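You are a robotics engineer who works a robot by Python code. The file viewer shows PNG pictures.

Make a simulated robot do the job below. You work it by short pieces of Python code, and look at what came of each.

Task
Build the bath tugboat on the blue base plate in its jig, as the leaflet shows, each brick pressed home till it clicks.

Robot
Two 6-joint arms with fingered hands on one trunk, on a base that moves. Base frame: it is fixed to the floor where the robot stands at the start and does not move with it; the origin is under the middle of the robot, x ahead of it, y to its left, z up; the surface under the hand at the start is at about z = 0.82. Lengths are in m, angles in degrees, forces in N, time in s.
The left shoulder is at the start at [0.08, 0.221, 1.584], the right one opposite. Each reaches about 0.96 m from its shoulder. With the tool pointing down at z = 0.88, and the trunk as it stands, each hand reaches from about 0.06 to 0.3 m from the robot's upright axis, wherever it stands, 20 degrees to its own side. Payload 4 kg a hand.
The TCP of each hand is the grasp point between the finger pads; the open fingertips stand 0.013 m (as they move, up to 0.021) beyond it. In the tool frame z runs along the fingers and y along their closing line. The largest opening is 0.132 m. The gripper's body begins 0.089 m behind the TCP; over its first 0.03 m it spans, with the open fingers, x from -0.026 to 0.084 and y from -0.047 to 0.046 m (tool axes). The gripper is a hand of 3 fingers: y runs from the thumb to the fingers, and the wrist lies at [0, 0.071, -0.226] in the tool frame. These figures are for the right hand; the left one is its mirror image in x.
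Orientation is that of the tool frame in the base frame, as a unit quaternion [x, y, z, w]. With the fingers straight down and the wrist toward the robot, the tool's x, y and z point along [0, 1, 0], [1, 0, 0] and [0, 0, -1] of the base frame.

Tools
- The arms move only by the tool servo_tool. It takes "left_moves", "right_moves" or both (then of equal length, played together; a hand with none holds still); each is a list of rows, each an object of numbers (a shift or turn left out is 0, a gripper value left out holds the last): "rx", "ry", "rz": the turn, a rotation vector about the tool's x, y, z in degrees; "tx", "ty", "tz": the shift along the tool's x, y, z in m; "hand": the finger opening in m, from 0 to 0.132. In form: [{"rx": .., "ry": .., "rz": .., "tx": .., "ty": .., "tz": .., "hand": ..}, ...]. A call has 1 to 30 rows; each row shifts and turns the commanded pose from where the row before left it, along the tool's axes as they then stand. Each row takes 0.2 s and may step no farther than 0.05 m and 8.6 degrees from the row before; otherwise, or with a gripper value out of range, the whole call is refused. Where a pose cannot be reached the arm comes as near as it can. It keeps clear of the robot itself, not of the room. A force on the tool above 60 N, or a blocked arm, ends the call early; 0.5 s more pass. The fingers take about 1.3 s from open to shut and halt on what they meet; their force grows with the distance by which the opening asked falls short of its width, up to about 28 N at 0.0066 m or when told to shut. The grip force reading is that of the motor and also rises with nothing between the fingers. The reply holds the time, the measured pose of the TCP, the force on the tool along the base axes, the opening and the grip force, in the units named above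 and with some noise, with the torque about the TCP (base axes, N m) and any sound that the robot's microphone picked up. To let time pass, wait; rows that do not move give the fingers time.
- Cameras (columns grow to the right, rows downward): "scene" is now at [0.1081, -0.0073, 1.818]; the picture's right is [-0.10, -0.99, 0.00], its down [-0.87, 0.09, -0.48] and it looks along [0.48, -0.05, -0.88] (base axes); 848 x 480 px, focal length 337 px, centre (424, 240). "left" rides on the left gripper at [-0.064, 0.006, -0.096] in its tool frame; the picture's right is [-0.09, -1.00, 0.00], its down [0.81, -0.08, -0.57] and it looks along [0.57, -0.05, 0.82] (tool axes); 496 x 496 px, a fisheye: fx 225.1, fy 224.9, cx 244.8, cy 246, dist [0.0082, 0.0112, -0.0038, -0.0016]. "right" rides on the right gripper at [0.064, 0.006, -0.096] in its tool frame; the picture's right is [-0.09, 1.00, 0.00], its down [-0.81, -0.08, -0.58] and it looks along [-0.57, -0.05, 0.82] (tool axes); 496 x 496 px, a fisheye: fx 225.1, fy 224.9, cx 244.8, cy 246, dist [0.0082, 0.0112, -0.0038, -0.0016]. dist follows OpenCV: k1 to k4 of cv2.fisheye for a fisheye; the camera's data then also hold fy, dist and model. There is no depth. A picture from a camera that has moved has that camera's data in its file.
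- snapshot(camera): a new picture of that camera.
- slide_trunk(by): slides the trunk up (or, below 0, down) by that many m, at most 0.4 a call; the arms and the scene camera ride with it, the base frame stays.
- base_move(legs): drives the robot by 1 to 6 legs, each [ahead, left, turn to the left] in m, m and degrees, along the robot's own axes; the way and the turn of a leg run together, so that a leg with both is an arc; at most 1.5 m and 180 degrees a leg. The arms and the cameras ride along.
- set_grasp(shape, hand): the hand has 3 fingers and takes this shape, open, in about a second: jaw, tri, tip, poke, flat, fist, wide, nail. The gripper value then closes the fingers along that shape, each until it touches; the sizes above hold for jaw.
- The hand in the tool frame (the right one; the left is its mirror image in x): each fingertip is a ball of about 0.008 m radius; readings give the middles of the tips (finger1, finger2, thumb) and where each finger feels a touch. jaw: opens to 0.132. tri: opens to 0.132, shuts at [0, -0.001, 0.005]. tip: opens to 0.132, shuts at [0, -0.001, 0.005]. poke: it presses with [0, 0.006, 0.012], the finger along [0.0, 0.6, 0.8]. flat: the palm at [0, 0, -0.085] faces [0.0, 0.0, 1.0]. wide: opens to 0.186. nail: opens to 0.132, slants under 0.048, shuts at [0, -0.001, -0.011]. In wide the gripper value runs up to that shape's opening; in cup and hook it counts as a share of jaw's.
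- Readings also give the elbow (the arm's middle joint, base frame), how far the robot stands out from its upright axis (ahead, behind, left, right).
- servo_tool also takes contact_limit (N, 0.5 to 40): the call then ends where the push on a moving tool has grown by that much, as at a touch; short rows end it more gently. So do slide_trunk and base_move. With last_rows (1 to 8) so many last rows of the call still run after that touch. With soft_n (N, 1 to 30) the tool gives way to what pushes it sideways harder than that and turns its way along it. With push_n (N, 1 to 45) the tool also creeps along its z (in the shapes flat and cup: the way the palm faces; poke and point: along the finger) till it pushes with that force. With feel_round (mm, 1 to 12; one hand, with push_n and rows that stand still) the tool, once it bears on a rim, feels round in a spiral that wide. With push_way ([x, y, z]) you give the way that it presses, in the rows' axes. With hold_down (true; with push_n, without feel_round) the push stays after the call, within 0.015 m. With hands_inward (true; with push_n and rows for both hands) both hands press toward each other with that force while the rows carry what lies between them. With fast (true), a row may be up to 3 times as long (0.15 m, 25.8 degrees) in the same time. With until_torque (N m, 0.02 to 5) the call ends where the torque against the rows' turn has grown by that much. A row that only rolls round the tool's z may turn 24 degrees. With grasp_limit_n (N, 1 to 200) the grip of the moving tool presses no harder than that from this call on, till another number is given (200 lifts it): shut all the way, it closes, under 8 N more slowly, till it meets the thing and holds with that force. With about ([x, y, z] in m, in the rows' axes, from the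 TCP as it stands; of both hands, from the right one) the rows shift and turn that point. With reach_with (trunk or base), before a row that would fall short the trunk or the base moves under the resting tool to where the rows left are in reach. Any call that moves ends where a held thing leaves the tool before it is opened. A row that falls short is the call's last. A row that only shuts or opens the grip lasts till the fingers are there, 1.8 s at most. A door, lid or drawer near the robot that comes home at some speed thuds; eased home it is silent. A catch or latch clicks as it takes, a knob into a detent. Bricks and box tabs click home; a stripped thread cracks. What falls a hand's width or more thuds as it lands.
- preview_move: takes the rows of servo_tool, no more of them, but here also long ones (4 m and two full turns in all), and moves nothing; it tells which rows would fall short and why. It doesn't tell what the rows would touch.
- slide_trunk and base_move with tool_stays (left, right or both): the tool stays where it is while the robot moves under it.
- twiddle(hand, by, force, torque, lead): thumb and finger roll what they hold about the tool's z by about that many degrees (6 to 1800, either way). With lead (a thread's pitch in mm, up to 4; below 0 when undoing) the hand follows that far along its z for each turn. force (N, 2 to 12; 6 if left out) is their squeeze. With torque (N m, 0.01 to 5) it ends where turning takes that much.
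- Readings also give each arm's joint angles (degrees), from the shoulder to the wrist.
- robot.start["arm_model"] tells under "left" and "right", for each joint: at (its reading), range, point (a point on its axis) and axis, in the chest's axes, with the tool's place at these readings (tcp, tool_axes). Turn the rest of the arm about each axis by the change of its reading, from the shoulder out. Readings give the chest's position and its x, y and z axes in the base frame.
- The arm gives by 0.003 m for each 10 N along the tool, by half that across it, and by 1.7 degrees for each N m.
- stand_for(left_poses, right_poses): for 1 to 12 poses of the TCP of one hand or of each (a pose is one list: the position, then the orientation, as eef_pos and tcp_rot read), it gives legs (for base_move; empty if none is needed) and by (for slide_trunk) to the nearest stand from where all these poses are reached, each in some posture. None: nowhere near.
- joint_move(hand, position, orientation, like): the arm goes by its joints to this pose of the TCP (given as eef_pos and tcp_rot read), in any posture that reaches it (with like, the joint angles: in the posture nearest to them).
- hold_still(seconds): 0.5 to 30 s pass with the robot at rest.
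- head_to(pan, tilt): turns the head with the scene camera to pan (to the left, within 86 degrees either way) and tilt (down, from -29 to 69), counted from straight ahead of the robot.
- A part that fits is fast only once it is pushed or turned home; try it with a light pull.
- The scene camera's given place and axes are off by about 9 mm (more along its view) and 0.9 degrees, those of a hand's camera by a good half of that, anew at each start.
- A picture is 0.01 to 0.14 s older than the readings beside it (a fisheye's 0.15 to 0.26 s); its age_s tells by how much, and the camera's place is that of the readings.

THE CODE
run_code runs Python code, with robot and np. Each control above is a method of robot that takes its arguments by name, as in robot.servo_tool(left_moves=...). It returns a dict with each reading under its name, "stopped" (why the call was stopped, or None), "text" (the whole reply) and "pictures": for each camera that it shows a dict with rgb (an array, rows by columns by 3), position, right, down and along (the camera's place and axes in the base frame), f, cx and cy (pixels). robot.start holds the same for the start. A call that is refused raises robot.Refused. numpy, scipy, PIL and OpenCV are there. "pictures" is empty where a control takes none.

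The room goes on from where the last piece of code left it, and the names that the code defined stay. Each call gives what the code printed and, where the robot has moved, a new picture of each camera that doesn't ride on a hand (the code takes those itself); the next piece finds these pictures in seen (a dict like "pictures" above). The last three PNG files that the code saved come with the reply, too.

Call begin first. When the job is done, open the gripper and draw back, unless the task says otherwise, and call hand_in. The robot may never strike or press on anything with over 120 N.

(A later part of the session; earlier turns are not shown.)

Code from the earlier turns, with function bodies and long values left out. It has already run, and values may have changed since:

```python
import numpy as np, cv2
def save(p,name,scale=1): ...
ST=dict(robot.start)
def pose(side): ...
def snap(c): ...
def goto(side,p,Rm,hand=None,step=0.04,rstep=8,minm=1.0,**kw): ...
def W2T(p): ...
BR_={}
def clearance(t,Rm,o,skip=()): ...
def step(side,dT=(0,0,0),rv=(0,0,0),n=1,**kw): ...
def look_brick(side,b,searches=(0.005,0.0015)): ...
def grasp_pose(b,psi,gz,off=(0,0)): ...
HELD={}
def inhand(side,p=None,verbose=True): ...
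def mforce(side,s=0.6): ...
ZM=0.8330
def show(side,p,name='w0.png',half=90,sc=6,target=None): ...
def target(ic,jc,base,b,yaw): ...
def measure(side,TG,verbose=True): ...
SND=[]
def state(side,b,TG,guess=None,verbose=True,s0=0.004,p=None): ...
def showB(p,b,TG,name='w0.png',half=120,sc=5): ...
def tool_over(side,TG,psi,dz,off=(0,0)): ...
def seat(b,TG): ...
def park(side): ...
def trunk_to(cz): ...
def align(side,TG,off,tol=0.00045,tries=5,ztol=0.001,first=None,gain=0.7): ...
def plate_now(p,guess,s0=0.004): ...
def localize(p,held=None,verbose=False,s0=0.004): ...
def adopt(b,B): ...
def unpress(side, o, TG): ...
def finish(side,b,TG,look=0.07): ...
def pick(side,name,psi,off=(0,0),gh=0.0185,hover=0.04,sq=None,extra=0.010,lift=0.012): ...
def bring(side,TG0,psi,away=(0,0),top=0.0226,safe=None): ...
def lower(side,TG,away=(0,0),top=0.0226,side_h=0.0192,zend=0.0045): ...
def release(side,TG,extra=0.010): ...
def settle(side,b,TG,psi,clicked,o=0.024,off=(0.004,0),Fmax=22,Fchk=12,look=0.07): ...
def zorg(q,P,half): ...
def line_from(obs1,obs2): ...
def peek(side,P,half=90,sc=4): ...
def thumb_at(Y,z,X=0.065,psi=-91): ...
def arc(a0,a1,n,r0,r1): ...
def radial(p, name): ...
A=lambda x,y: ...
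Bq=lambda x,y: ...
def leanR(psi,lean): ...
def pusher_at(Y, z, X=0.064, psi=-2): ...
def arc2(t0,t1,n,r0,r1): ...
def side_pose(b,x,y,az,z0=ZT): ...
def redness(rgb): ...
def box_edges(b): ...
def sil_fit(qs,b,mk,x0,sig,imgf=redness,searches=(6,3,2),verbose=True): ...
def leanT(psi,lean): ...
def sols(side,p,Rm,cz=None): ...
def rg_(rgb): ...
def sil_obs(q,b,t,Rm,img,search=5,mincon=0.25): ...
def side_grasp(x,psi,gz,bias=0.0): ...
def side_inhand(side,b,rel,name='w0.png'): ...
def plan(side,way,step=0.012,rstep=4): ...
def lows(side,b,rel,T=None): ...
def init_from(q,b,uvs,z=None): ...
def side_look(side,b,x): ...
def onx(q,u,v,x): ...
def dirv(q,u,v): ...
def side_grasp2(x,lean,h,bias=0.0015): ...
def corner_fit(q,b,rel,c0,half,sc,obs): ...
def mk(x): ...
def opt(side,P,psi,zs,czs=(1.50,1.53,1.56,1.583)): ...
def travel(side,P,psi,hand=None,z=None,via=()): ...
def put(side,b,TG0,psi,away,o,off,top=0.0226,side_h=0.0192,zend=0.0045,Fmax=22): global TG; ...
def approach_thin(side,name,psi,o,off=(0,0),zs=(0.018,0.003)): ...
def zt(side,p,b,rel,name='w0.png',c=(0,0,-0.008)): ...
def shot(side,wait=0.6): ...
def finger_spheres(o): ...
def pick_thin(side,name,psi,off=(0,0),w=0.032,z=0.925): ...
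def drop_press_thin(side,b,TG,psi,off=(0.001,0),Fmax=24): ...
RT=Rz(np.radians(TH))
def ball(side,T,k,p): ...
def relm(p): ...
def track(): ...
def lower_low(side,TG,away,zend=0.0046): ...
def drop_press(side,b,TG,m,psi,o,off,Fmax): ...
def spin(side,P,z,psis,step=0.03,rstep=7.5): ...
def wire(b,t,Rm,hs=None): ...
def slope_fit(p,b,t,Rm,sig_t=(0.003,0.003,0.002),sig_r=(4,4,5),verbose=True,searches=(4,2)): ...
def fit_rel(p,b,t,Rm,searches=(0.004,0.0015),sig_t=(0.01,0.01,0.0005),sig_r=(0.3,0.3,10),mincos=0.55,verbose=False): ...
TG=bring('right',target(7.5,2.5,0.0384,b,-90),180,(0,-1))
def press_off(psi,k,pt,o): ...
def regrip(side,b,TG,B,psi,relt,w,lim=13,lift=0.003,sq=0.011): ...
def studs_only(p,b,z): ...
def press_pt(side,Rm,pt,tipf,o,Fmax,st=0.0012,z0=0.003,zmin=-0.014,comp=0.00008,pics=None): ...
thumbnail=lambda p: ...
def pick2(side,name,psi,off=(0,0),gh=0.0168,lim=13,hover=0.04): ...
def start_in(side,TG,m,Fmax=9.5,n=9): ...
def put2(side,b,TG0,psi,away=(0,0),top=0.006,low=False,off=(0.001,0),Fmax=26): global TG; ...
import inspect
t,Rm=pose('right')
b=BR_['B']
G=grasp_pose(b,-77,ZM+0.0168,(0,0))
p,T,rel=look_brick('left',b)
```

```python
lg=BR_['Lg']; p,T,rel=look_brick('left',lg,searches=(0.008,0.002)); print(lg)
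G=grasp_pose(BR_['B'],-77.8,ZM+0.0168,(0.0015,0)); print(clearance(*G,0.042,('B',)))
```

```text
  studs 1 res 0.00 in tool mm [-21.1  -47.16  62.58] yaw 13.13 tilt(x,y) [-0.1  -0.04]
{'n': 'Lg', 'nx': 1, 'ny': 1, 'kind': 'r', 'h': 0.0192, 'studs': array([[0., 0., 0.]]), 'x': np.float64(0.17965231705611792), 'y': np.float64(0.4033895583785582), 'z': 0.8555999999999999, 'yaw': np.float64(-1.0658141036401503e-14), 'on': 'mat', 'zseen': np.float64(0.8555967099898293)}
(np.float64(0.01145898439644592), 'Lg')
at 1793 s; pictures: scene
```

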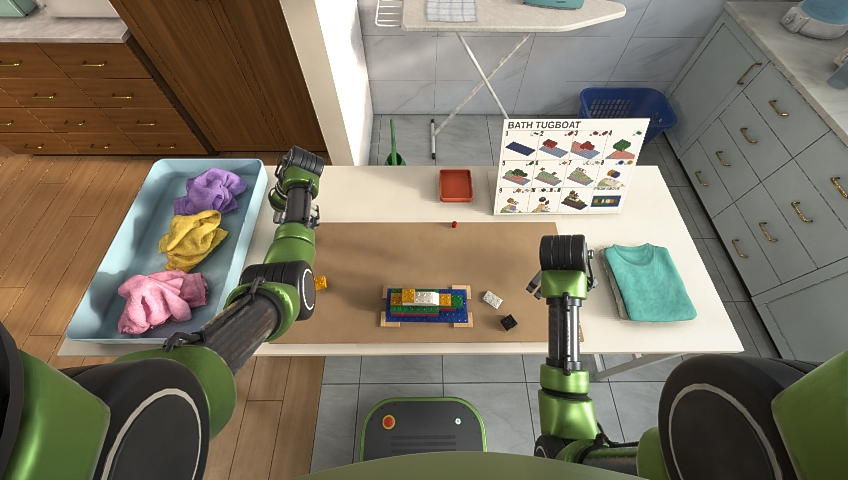

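```python
p=pick2('left','B',-77,off=(0.0015,0)); show('left',p); print(HELD['left'][1][0]*1000, ST['left_grip_force'])
```

```text
clearance (np.float64(0.01145898439644592), 'Lg')
  studs 4 res 0.08 in tool mm [ 0.32  0.12 33.86] yaw -0.03 tilt(x,y) [-0.13 -0.02]
  studs 4 res 0.09 in tool mm [-1.79 -0.97 14.43] yaw -0.26 tilt(x,y) [-0.11 -0.03]
  studs 4 res 0.08 in tool mm [-2.26  1.41 -6.16] yaw 0.52 tilt(x,y) [0.23 0.11]
  studs 4 res 0.09 in tool mm [-1.38  0.68 -4.82] yaw -0.31 tilt(x,y) [0.16 0.07]
  studs 4 res 0.10 in tool mm [-2.86 -0.14 -5.56] yaw -0.34 tilt(x,y) [-0.33 -0.03]
grasp error mm [-1.33 -0.14  0.23] zseen 0.8556
held z 0.8622 F [-0.2   0.19 -0.19] open 0.03 grip 12.6 tips [[-11.4, 21.9, 4.7], [12.0, 22.0, 5.0], [-0.4, -21.4, 3.0]] touch [[-0.012, 0.0184, 0.0051], [0.0114, 0.0169, 0.0052], [-0.0007, -0.0145, 0.0034]]
  studs 4 res 0.04 in tool mm [-2.69  0.77 -5.35] yaw 0.38 tilt(x,y) [-1.03  0.52]
[-2.68574805  0.77363864 -5.35159746] 12.8
at 1805 s; pictures: scene, w0.png
```

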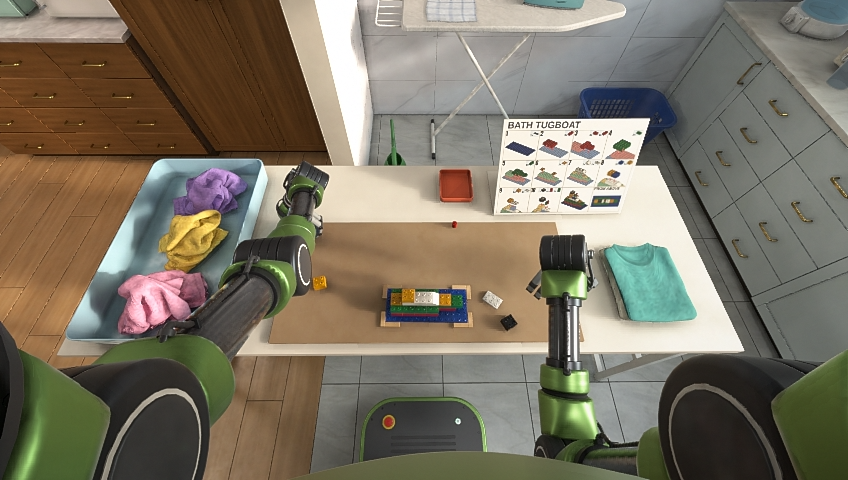

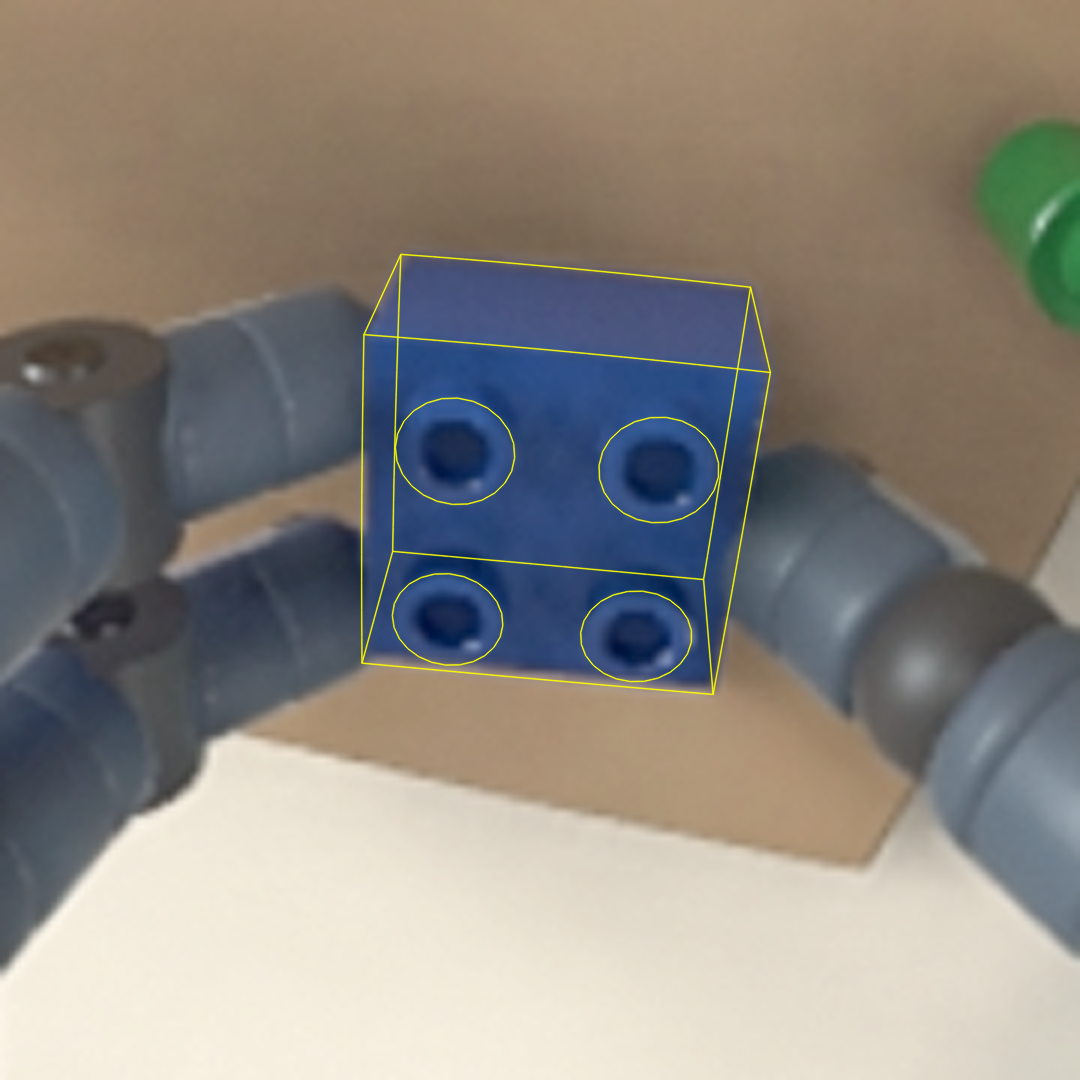

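```python
step('left',(0,0,0.04),n=3)
trunk_to(1.575)
travel('left',(0.06,0.22),-130,z=0.975)
b=BR_['B']; TG0=target(5.5,2.5,0.0576,b,0)
TG=bring('left',TG0,180,(0,-1),0.0226)
m=measure('left',TG); show('left',m[0],'w1.png',target=TG,half=120,sc=4)
```

```text
rows 8 min margin 28 max dq 13 q4 min 46 end [ -10.   -3.    0.  100.  -35.  -76. -119.]
  bottom err mm [-3.75 -3.5  33.18] rot [0.41 0.79 0.15] | n 24 rel [-2.3 -0.2 -5.4] F [-0.01, -0.34, 0.06] grip 12.5
at 1814 s; pictures: scene, w1.png
```

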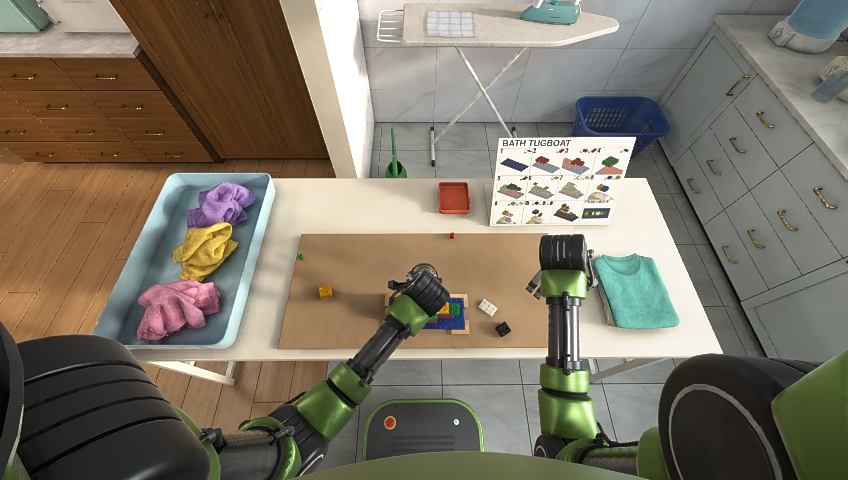

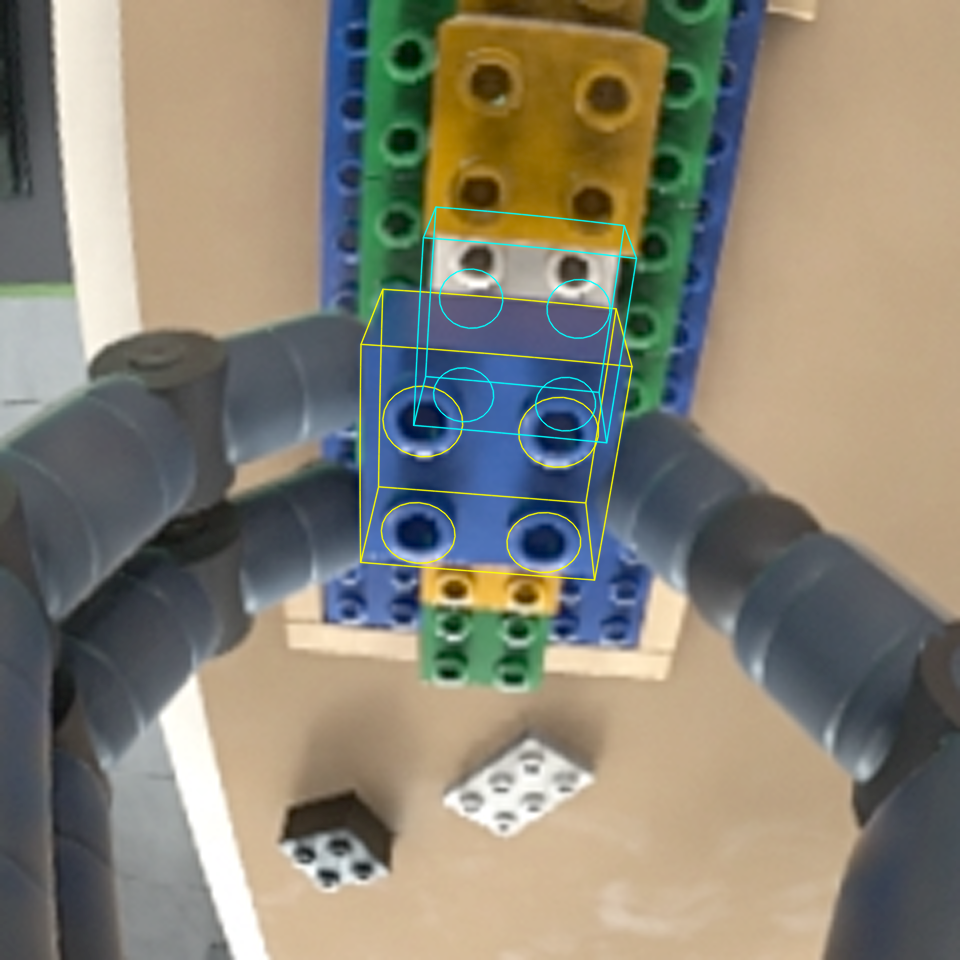

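```python
ok=put2('left',b,TG0,180,away=(0,-1),top=0.0226,off=(0.001,-0.001),Fmax=26); print(ok,SND[-3:])
```

```text
bottom err mm [-3.32 -5.21 34.67] rot [ 0.03  0.3  -0.01] | n 24 rel [-2.4 -0.2 -5.5] F [-0.15, 0.08, -0.36] grip 13.0
  bottom err mm [ 0.61 -3.14 25.64] rot [-0.    0.37  0.13] | n 25 rel [-2.4 -0.2 -5.5] F [0.08, -0.05, -0.02] grip 13.3
  bottom err mm [-0.13 -2.75 15.45] rot [-0.13  0.36  0.12] | n 25 rel [-2.4 -0.2 -5.5] F [-0.12, 0.01, 0.08] grip 12.7
  bottom err mm [-0.31 -2.06 14.83] rot [-0.2  -0.13  0.16] | n 26 rel [-2.4  0.1 -5.4] F [0.19, 0.23, 0.0] grip 13.0
  bottom err mm [ 0.62 -0.97 13.73] rot [-0.39 -0.32  0.08] | n 25 rel [-2.5  0.2 -5.5] F [0.48, 0.14, 0.05] grip 13.0
  bottom err mm [ 0.44 -0.3  12.86] rot [-0.36 -0.23  0.04] | n 25 rel [-2.5  0.2 -5.4] F [-0.01, 0.1, -0.26] grip 13.1
  bottom err mm [-0.63 -0.15  9.71] rot [-0.43 -0.21  0.02] | n 23 rel [-2.5  0.2 -5.4] F [-0.1, 0.04, -0.25] grip 13.4
  bottom err mm [-0.66 -0.54  8.26] rot [-0.45 -0.21 -0.01] | n 23 rel [-2.5  0.2 -5.4] F [-0.3, -0.28, -0.13] grip 13.3
  bottom err mm [0.36 0.02 4.4 ] rot [-0.55 -0.14 -0.1 ] | n 22 rel [-2.4  0.2 -5.4] F [0.15, -0.39, 0.46] grip 13.2
  bottom err mm [0.25 0.18 4.32] rot [-0.47 -0.1  -0.19] | n 22 rel [-2.5  0.2 -5.5] F [0.02, -0.48, 0.3] grip 13.0
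  !! plate off by mm [2.6 0.7 0. ]
  bottom err mm [-0.19 -0.06  3.39] rot [-0.04  0.02  0.  ] | n 22 rel [-2.5  0.4 -5.7] F [-0.39, -0.3, 1.69] grip 13.1
  !! plate off by mm [ 2.6  0.8 -0. ]
  bottom err mm [-0.32  0.    3.34] rot [-0.12  0.37 -0.19] | n 22 rel [-2.5  0.4 -5.9] F [-0.75, -1.24, 3.26] grip 13.1
  bottom err mm [-0.32 -0.35  3.12] rot [-0.02  0.3  -0.24] | n 22 rel [-2.4  0.5 -6.1] F [-1.12, 0.0, 6.05] grip 13.0
  bottom err mm [-0.01 -0.19  3.23] rot [ 0.33 -0.46 -0.17] | n 22 rel [-2.4  0.5 -6.4] F [-1.32, -0.08, 6.36] grip 13.1
  bottom err mm [ 0.08 -0.16  2.96] rot [ 0.52 -0.82 -0.11] | n 22 rel [-2.4  0.6 -6.5] F [-1.54, -0.63, 7.97] grip 12.2
  bottom err mm [ 0.04 -0.12  2.76] rot [ 0.87 -0.93 -0.  ] | n 22 rel [-2.3  0.6 -6.5] F [-0.25, 0.05, 7.61] grip 13.0
  bottom err mm [-0.07  0.1   2.49] rot [ 1.82 -0.85 -0.18] | n 22 rel [-2.3  0.8 -6.9] F [-1.54, -0.31, 9.15] grip 12.5
  bottom err mm [-0.02  0.04  1.67] rot [ 1.85 -1.17 -0.03] | n 22 rel [-2.4  0.7 -7. ] F [-0.71, -0.13, 8.9] grip 13.1
  B top err mm [-0.44 -0.73  1.49] rot [ 1.67 -0.72  0.03] | studs 4 res 0.05 nloc 22
click so far False
  SOUND ['heard: click']
  press: click True F [-1.81, 1.81, 10.79] tips [[-12.7, 9.1, 5.0], [11.7, 9.5, 5.1], [0.0, -10.8, 3.7]]
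  B top err mm [-0.04  0.21  0.55] rot [-0.03 -0.2   0.03] | studs 4 res 0.05 nloc 36
  plate offset mm [0.9 0.3 0.7]
  ==> B clicked
True [(1729.6, ['heard: click']), (1777.9, ['heard: click']), (1848.1, ['heard: click'])]
at 1853 s; pictures: scene, w1.png, w0.png
```

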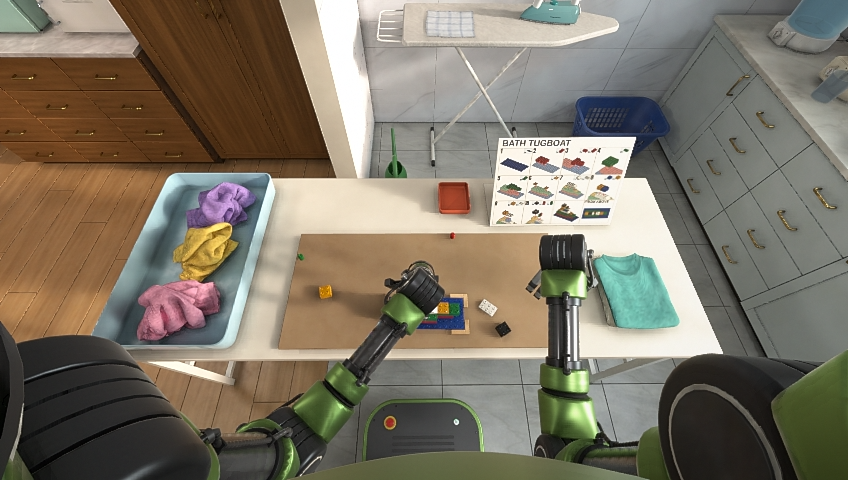

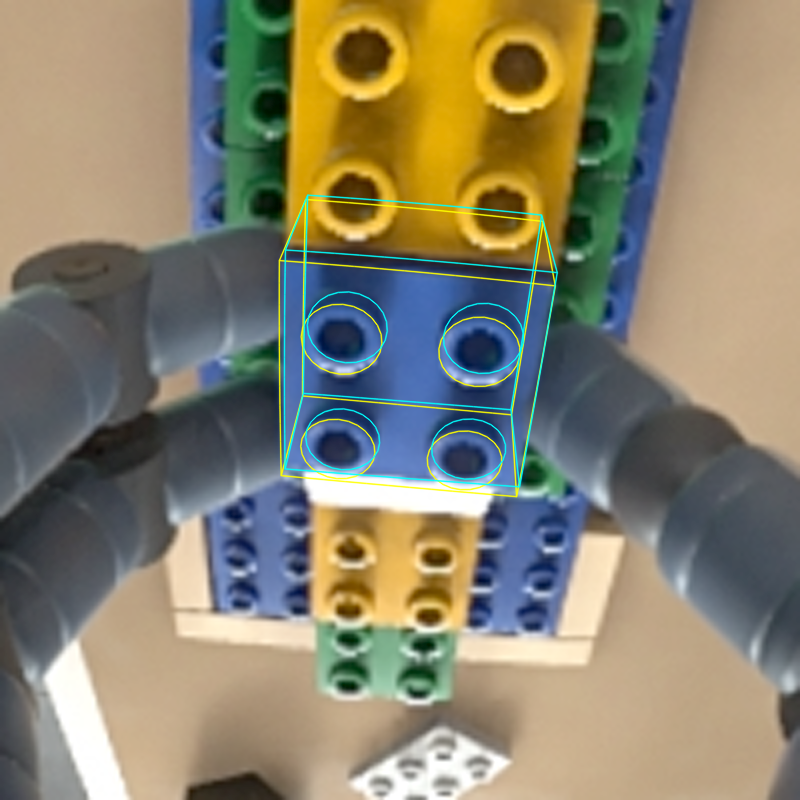

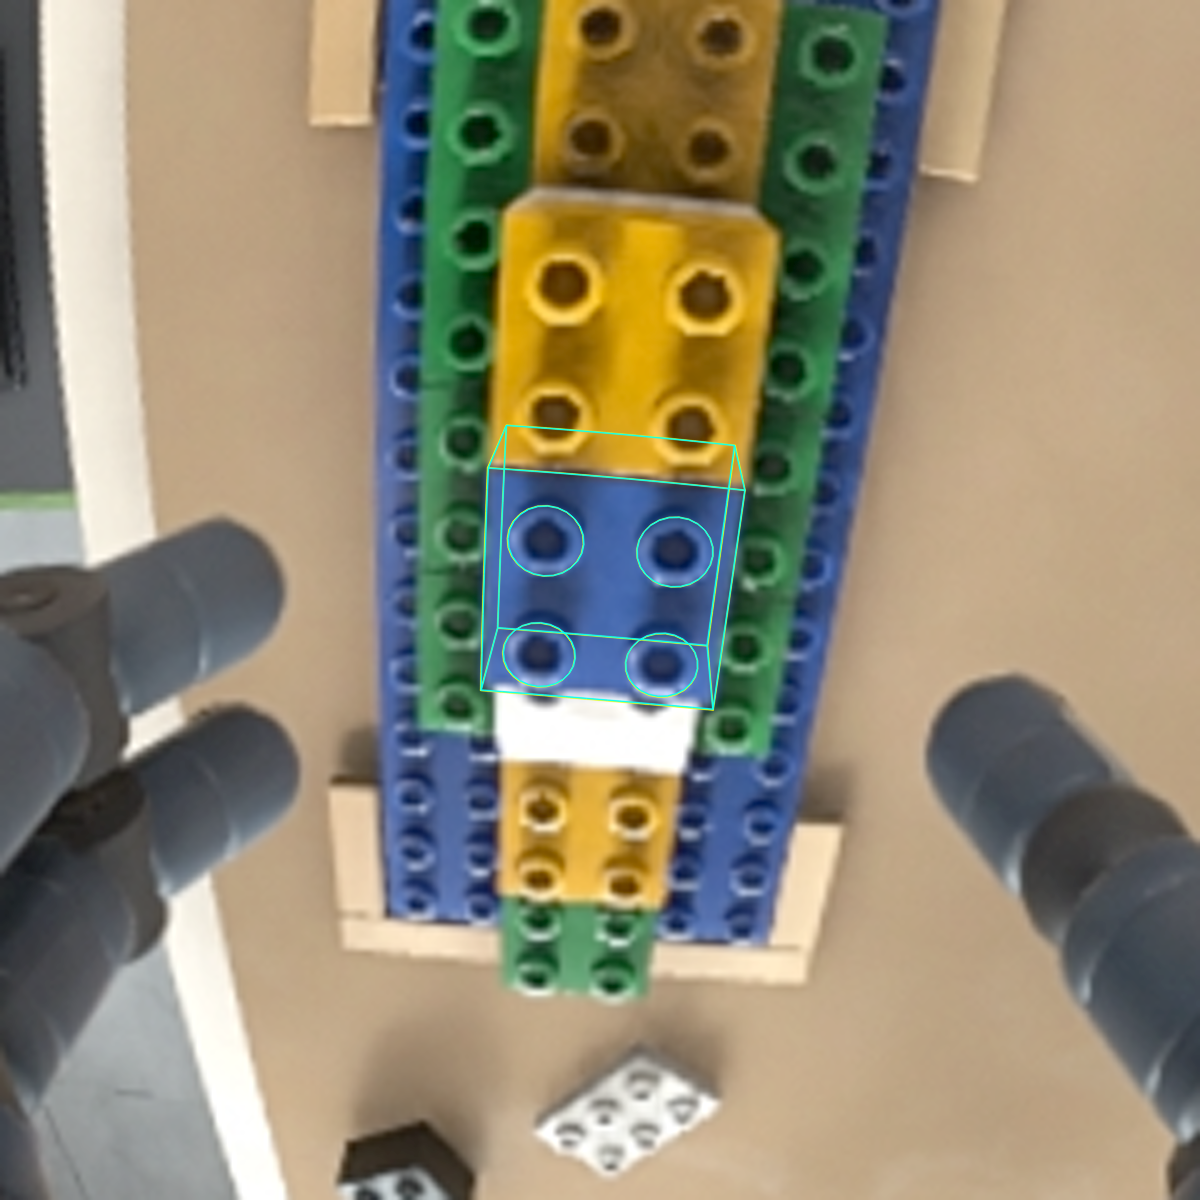

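```python
y2=BR_['Y2']; p,T,e,rv=state('left',y2,target(3.5,2.5,0.0576,y2,0))
travel('left',(0.03,0.33),-110,z=0.99)
import os; print([ (f,os.path.getsize(f)) for f in os.listdir('.') if f.endswith('.png')], os.getcwd())
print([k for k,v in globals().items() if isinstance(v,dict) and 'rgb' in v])
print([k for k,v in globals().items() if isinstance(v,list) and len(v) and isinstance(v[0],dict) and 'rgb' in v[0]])
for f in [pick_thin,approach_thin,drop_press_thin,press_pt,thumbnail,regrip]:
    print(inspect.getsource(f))
```

```text
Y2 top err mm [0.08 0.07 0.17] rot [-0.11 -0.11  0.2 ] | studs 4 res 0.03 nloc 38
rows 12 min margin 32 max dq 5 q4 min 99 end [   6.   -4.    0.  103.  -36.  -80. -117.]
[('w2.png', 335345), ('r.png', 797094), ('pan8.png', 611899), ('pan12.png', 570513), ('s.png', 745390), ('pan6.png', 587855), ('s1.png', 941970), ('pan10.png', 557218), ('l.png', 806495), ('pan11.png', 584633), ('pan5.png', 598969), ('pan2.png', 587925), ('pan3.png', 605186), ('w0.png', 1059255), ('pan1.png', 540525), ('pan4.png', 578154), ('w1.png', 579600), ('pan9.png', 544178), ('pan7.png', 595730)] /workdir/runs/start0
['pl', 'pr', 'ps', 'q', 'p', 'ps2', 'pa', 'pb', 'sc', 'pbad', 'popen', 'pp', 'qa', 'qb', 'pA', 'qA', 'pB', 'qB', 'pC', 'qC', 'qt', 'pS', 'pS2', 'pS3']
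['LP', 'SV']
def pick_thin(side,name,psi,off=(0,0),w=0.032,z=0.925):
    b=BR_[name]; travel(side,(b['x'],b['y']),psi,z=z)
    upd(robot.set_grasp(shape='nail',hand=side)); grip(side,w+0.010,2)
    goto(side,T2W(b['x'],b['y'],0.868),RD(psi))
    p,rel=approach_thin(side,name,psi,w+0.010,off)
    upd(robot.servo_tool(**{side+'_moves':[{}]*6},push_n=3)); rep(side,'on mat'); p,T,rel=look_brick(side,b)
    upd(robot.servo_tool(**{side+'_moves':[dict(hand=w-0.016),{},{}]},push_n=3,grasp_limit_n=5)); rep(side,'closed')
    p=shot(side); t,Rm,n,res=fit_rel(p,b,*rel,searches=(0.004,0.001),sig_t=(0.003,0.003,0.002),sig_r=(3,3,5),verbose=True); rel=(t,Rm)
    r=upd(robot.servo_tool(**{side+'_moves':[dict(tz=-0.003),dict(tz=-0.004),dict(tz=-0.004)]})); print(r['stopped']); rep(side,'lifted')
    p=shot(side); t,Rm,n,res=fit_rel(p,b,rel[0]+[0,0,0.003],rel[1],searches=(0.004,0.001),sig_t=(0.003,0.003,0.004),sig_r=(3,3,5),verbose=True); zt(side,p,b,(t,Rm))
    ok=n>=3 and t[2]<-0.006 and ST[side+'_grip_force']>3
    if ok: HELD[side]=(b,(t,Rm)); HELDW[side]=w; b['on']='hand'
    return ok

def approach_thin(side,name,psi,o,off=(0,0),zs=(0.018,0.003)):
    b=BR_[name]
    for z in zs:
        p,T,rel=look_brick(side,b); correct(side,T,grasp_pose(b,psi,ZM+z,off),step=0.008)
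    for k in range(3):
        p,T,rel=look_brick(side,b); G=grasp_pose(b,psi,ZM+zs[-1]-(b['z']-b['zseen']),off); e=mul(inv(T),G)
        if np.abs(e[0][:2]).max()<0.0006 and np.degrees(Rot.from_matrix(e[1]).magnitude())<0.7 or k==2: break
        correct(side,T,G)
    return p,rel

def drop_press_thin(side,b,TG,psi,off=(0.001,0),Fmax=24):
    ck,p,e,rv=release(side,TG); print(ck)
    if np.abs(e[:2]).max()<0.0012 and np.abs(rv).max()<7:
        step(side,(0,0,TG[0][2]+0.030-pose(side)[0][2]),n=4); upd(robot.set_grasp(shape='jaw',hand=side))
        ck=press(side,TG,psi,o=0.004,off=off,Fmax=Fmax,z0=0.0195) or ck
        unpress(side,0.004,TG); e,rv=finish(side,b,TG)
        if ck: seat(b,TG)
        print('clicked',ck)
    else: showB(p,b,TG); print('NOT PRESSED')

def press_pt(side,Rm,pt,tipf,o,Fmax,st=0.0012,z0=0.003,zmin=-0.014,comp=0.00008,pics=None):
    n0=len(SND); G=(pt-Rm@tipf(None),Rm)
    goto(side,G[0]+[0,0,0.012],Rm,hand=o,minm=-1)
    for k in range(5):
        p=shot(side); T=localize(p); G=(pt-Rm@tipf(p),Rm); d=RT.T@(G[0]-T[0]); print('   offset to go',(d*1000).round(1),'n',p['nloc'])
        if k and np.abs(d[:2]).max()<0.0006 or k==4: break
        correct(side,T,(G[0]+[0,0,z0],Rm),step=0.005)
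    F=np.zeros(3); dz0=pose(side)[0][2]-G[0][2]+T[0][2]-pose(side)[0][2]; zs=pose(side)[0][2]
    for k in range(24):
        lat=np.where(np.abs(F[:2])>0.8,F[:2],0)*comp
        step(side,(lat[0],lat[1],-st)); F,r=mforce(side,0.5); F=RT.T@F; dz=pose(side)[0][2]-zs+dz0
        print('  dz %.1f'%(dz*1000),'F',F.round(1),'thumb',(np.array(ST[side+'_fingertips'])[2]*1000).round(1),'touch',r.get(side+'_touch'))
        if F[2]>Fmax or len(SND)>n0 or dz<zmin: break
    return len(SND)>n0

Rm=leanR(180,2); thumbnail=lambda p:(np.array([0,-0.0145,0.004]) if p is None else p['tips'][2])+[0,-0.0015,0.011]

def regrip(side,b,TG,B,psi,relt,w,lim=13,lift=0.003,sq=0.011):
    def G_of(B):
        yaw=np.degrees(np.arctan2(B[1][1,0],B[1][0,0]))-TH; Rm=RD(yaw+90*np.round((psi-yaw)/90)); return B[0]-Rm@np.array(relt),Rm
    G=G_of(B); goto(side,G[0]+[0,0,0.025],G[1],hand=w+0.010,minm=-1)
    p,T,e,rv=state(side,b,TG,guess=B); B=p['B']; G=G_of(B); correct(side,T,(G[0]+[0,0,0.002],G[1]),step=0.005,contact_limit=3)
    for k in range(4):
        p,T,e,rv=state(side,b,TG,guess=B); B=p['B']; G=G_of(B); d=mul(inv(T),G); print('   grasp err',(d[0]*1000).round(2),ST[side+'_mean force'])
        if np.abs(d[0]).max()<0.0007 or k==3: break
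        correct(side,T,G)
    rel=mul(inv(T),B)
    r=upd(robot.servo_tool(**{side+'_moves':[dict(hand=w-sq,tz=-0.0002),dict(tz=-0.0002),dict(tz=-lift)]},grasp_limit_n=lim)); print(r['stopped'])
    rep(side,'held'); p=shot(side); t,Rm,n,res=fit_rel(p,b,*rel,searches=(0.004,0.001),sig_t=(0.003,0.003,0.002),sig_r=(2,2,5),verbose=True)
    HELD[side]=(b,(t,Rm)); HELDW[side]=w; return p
at 1857 s; pictures: scene
```

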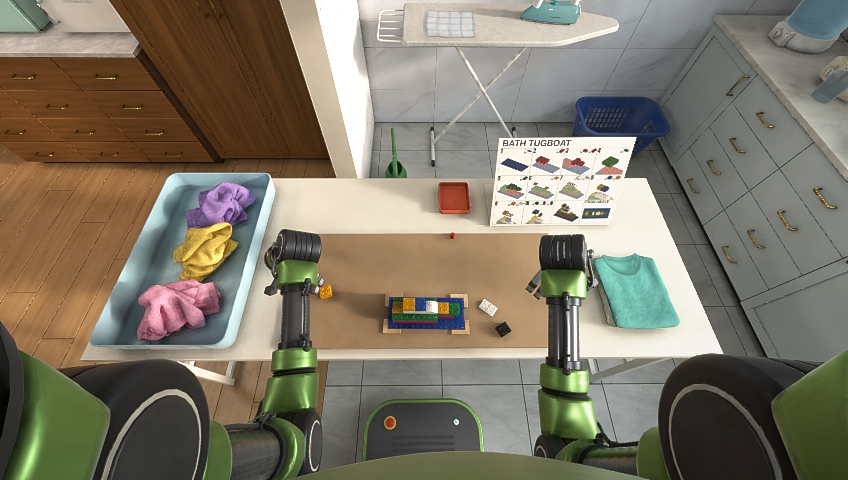

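View /workdir/runs/start0/pan9.png

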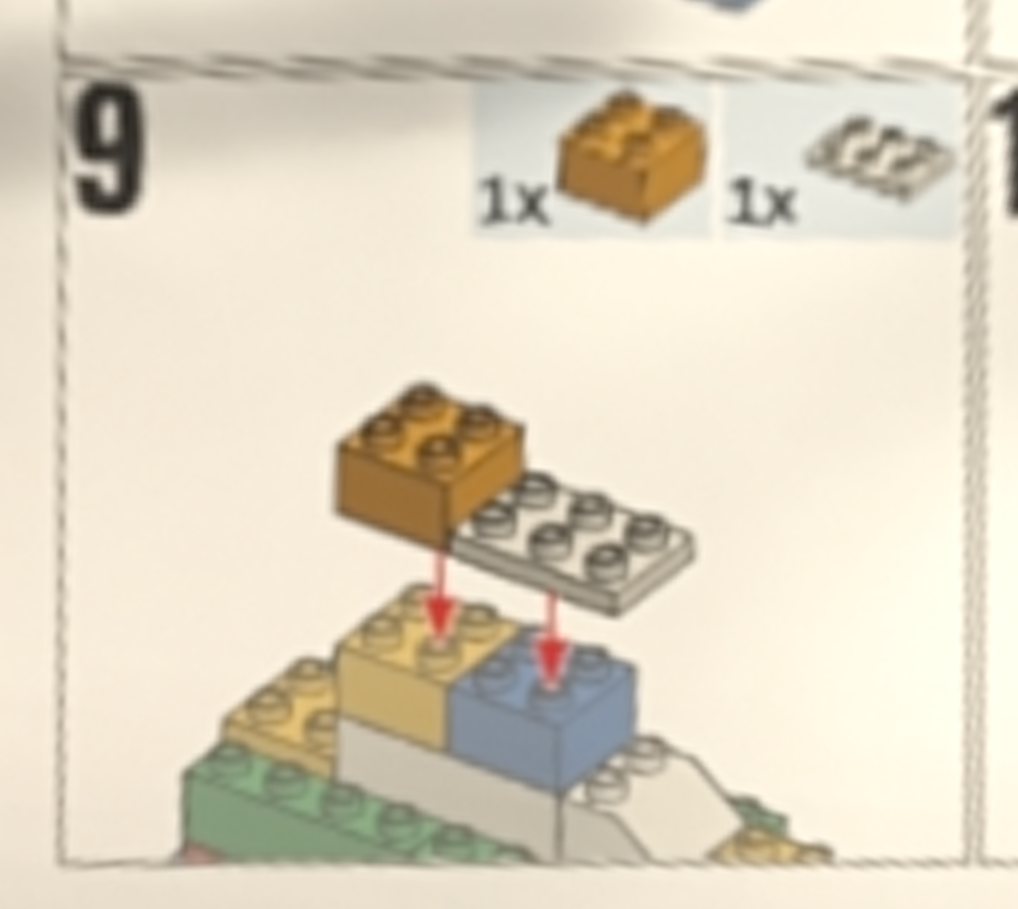

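View /workdir/runs/start0/pan10.png

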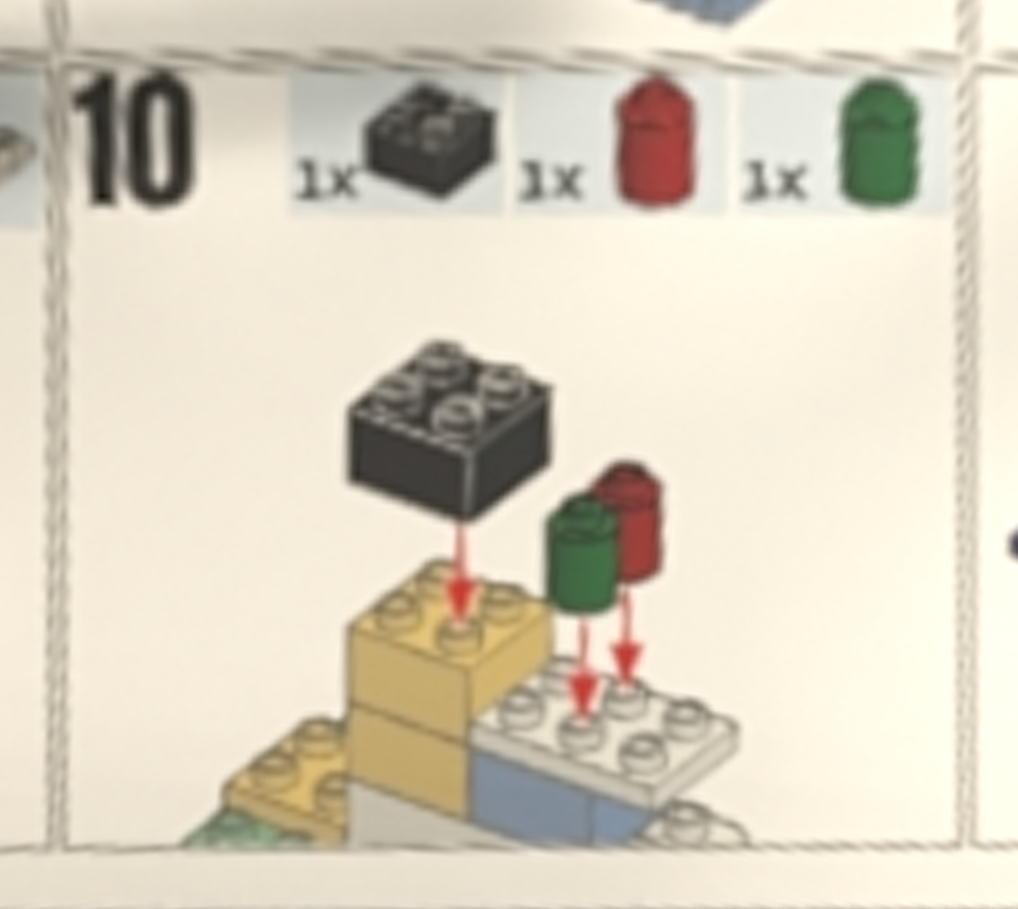

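View /workdir/runs/start0/pan12.png

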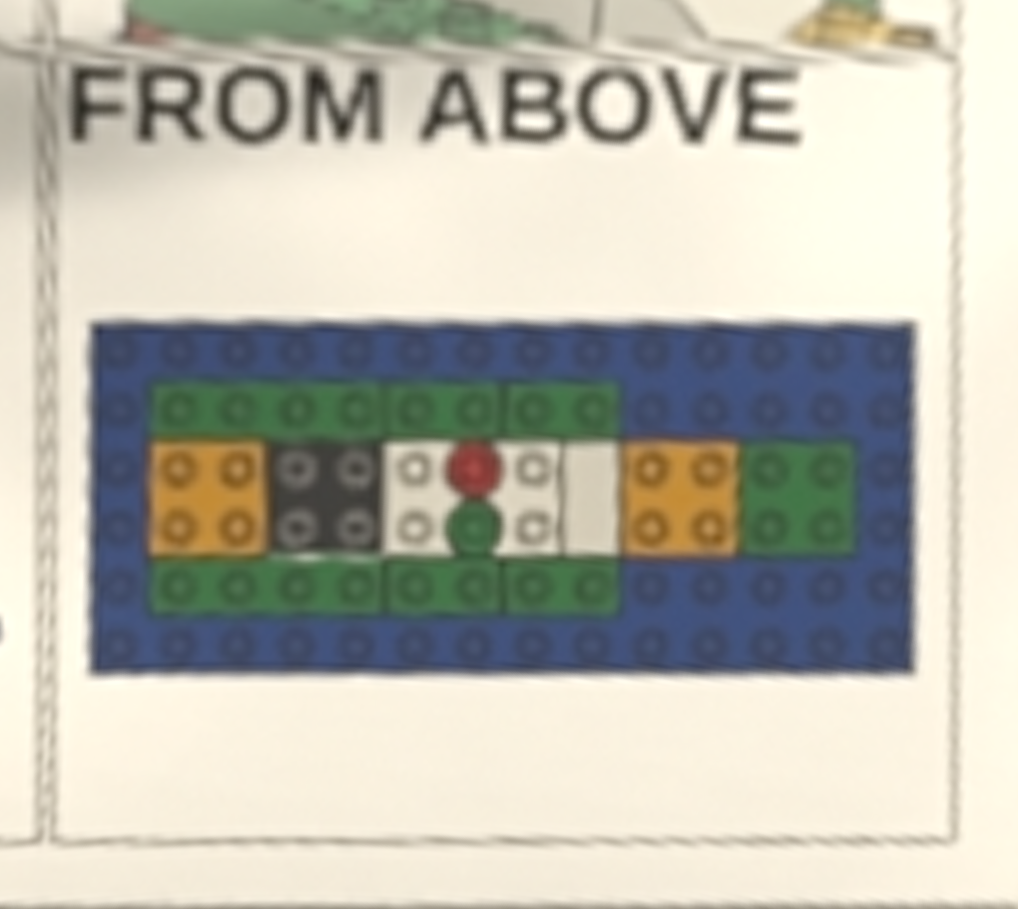

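View /workdir/runs/start0/pan11.png

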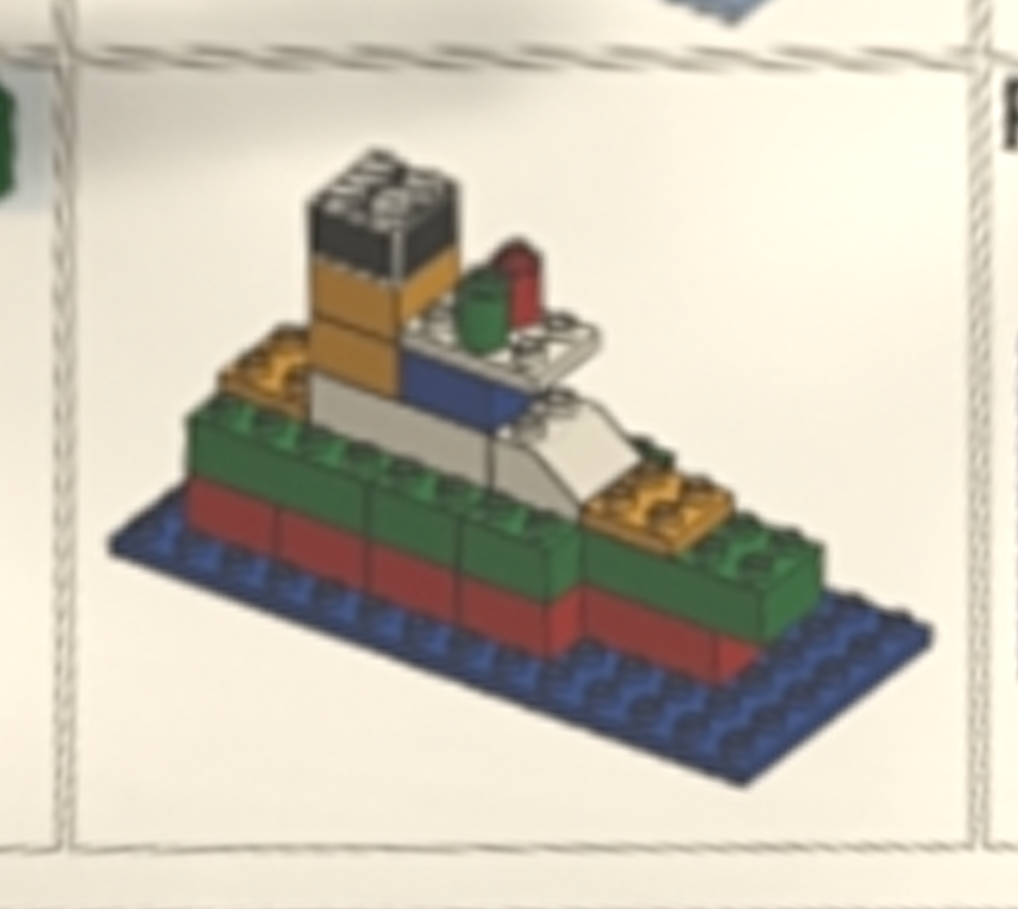

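```python
ok=pick_thin('right','W2',143,off=(-0.003,0),w=0.032,z=0.96); print(ok, HELD.get('right',(0,(0,)))[1][0], ST['chest position'])
```

```text
rows 4 min margin 31 max dq 5 q4 min 105 end [ -13.  -11.    0.  105.  -33.  -70. -123.]
  studs 6 res 0.10 in tool mm [-0.19  0.03 24.91] yaw 0.00 tilt(x,y) [-0.06  0.14]
  studs 6 res 0.12 in tool mm [3.93 0.18 6.66] yaw -0.03 tilt(x,y) [-0.1   0.11]
  studs 6 res 0.10 in tool mm [ 3.36  0.45 -7.51] yaw 0.09 tilt(x,y) [-0.09  0.11]
on mat z 0.8301 F [ 0.03 -1.04  3.  ] open 0.042 grip 0.0 tips [[12.0, 29.2, -11.6], [-12.0, 28.5, -11.1], [-0.3, -29.5, -12.1]] touch [None, None, [0.0018, -0.0302, -0.0025]]
  studs 6 res 0.09 in tool mm [  3.51   0.15 -12.67] yaw -0.10 tilt(x,y) [-0.11 -0.07]
closed z 0.8309 F [0.14 0.54 3.54] open 0.025 grip 5.0 tips [[11.3, 21.0, -11.4], [-11.1, 20.1, -10.0], [-0.3, -21.3, -12.5]] touch [[0.0123, 0.0154, -0.0067], [-0.0115, 0.0153, -0.0077], [-0.0006, -0.016, -0.0071]]
  studs 6 res 0.09 in tool mm [  3.89  -0.46 -12.08] yaw 0.19 tilt(x,y) [0.12 0.32]
None
lifted z 0.8395 F [-0.21 -0.01 -0.12] open 0.023 grip 5.0 tips [[12.1, 18.9, -10.8], [-13.3, 19.1, -11.2], [0.1, -19.9, -12.9]] touch [[0.0127, 0.0145, -0.0037], [-0.0102, 0.0143, -0.0036], [0.0, -0.0156, -0.0046]]
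  studs 6 res 0.14 in tool mm [ 3.95 -2.25 -8.98] yaw 0.24 tilt(x,y) [ 0.83 -4.5 ]
True [ 0.00395138 -0.00224965 -0.00898258] [0.3004, -0.2277, 1.5743]
at 1875 s; pictures: scene, w0.png
```

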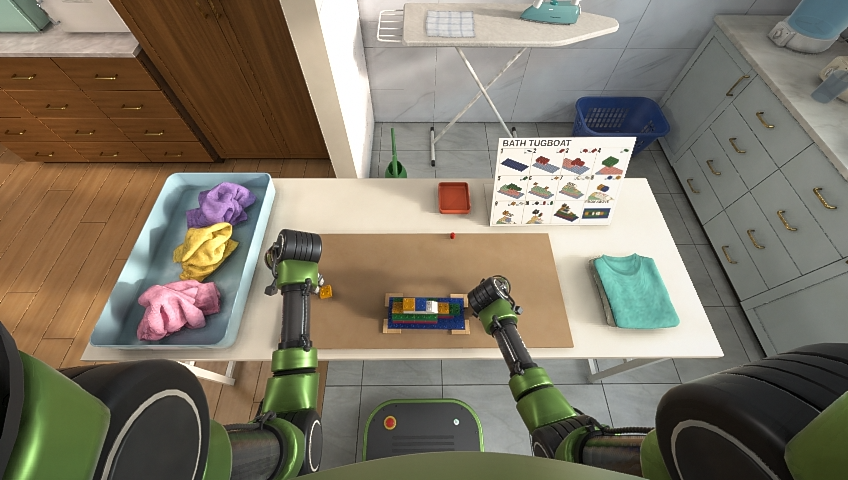

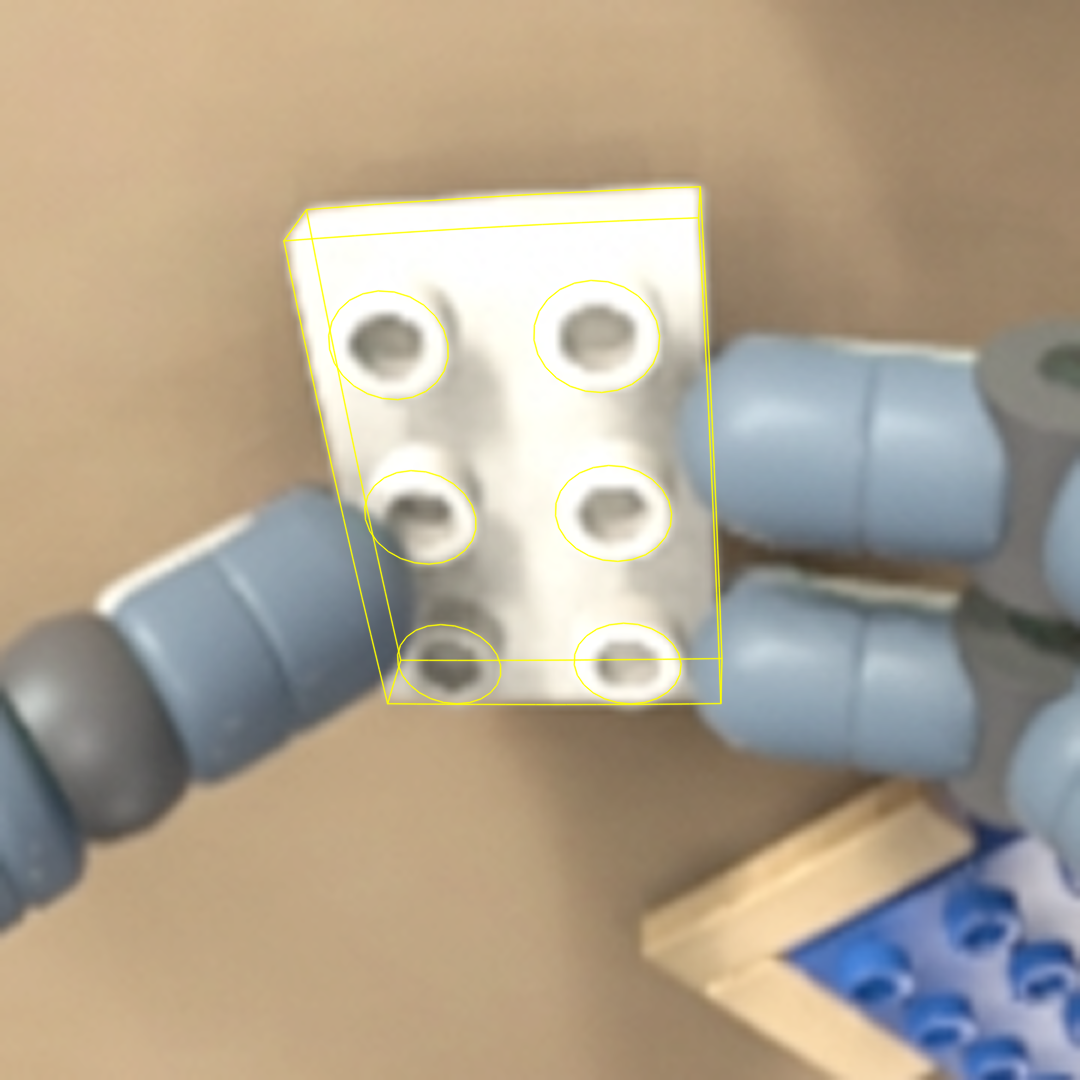

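```python
b=BR_['W2']
for k in range(2):
    mforce('right',0.7); p=inhand('right',verbose=True); print(HELD['right'][1][0]*1000, ST['right_opening'] if 'right_opening' in ST else '', ST['right_grip_force'])
TG0=target(6,2.5,0.0768,b,90)
TG=bring('right',TG0,180,(0,0),top=0.006)
m=measure('right',TG); show('right',m[0],'w1.png',target=TG,half=120,sc=4)
```

```text
studs 6 res 0.16 in tool mm [ 3.94 -2.26 -8.92] yaw 0.24 tilt(x,y) [ 0.86 -4.8 ]
[ 3.94127324 -2.25775077 -8.9249639 ] 0.023 5.3
  studs 6 res 0.16 in tool mm [ 3.93 -2.26 -8.92] yaw 0.22 tilt(x,y) [ 0.87 -4.78]
[ 3.92672492 -2.25672001 -8.91592264] 0.023 4.6
  bottom err mm [-3.24 -0.49 16.31] rot [-0.23 -0.31  0.47] | n 30 rel [ 4.2 -2.2 -9.3] F [0.03, 0.2, 0.02] grip 4.8
at 1884 s; pictures: scene, w1.png
```

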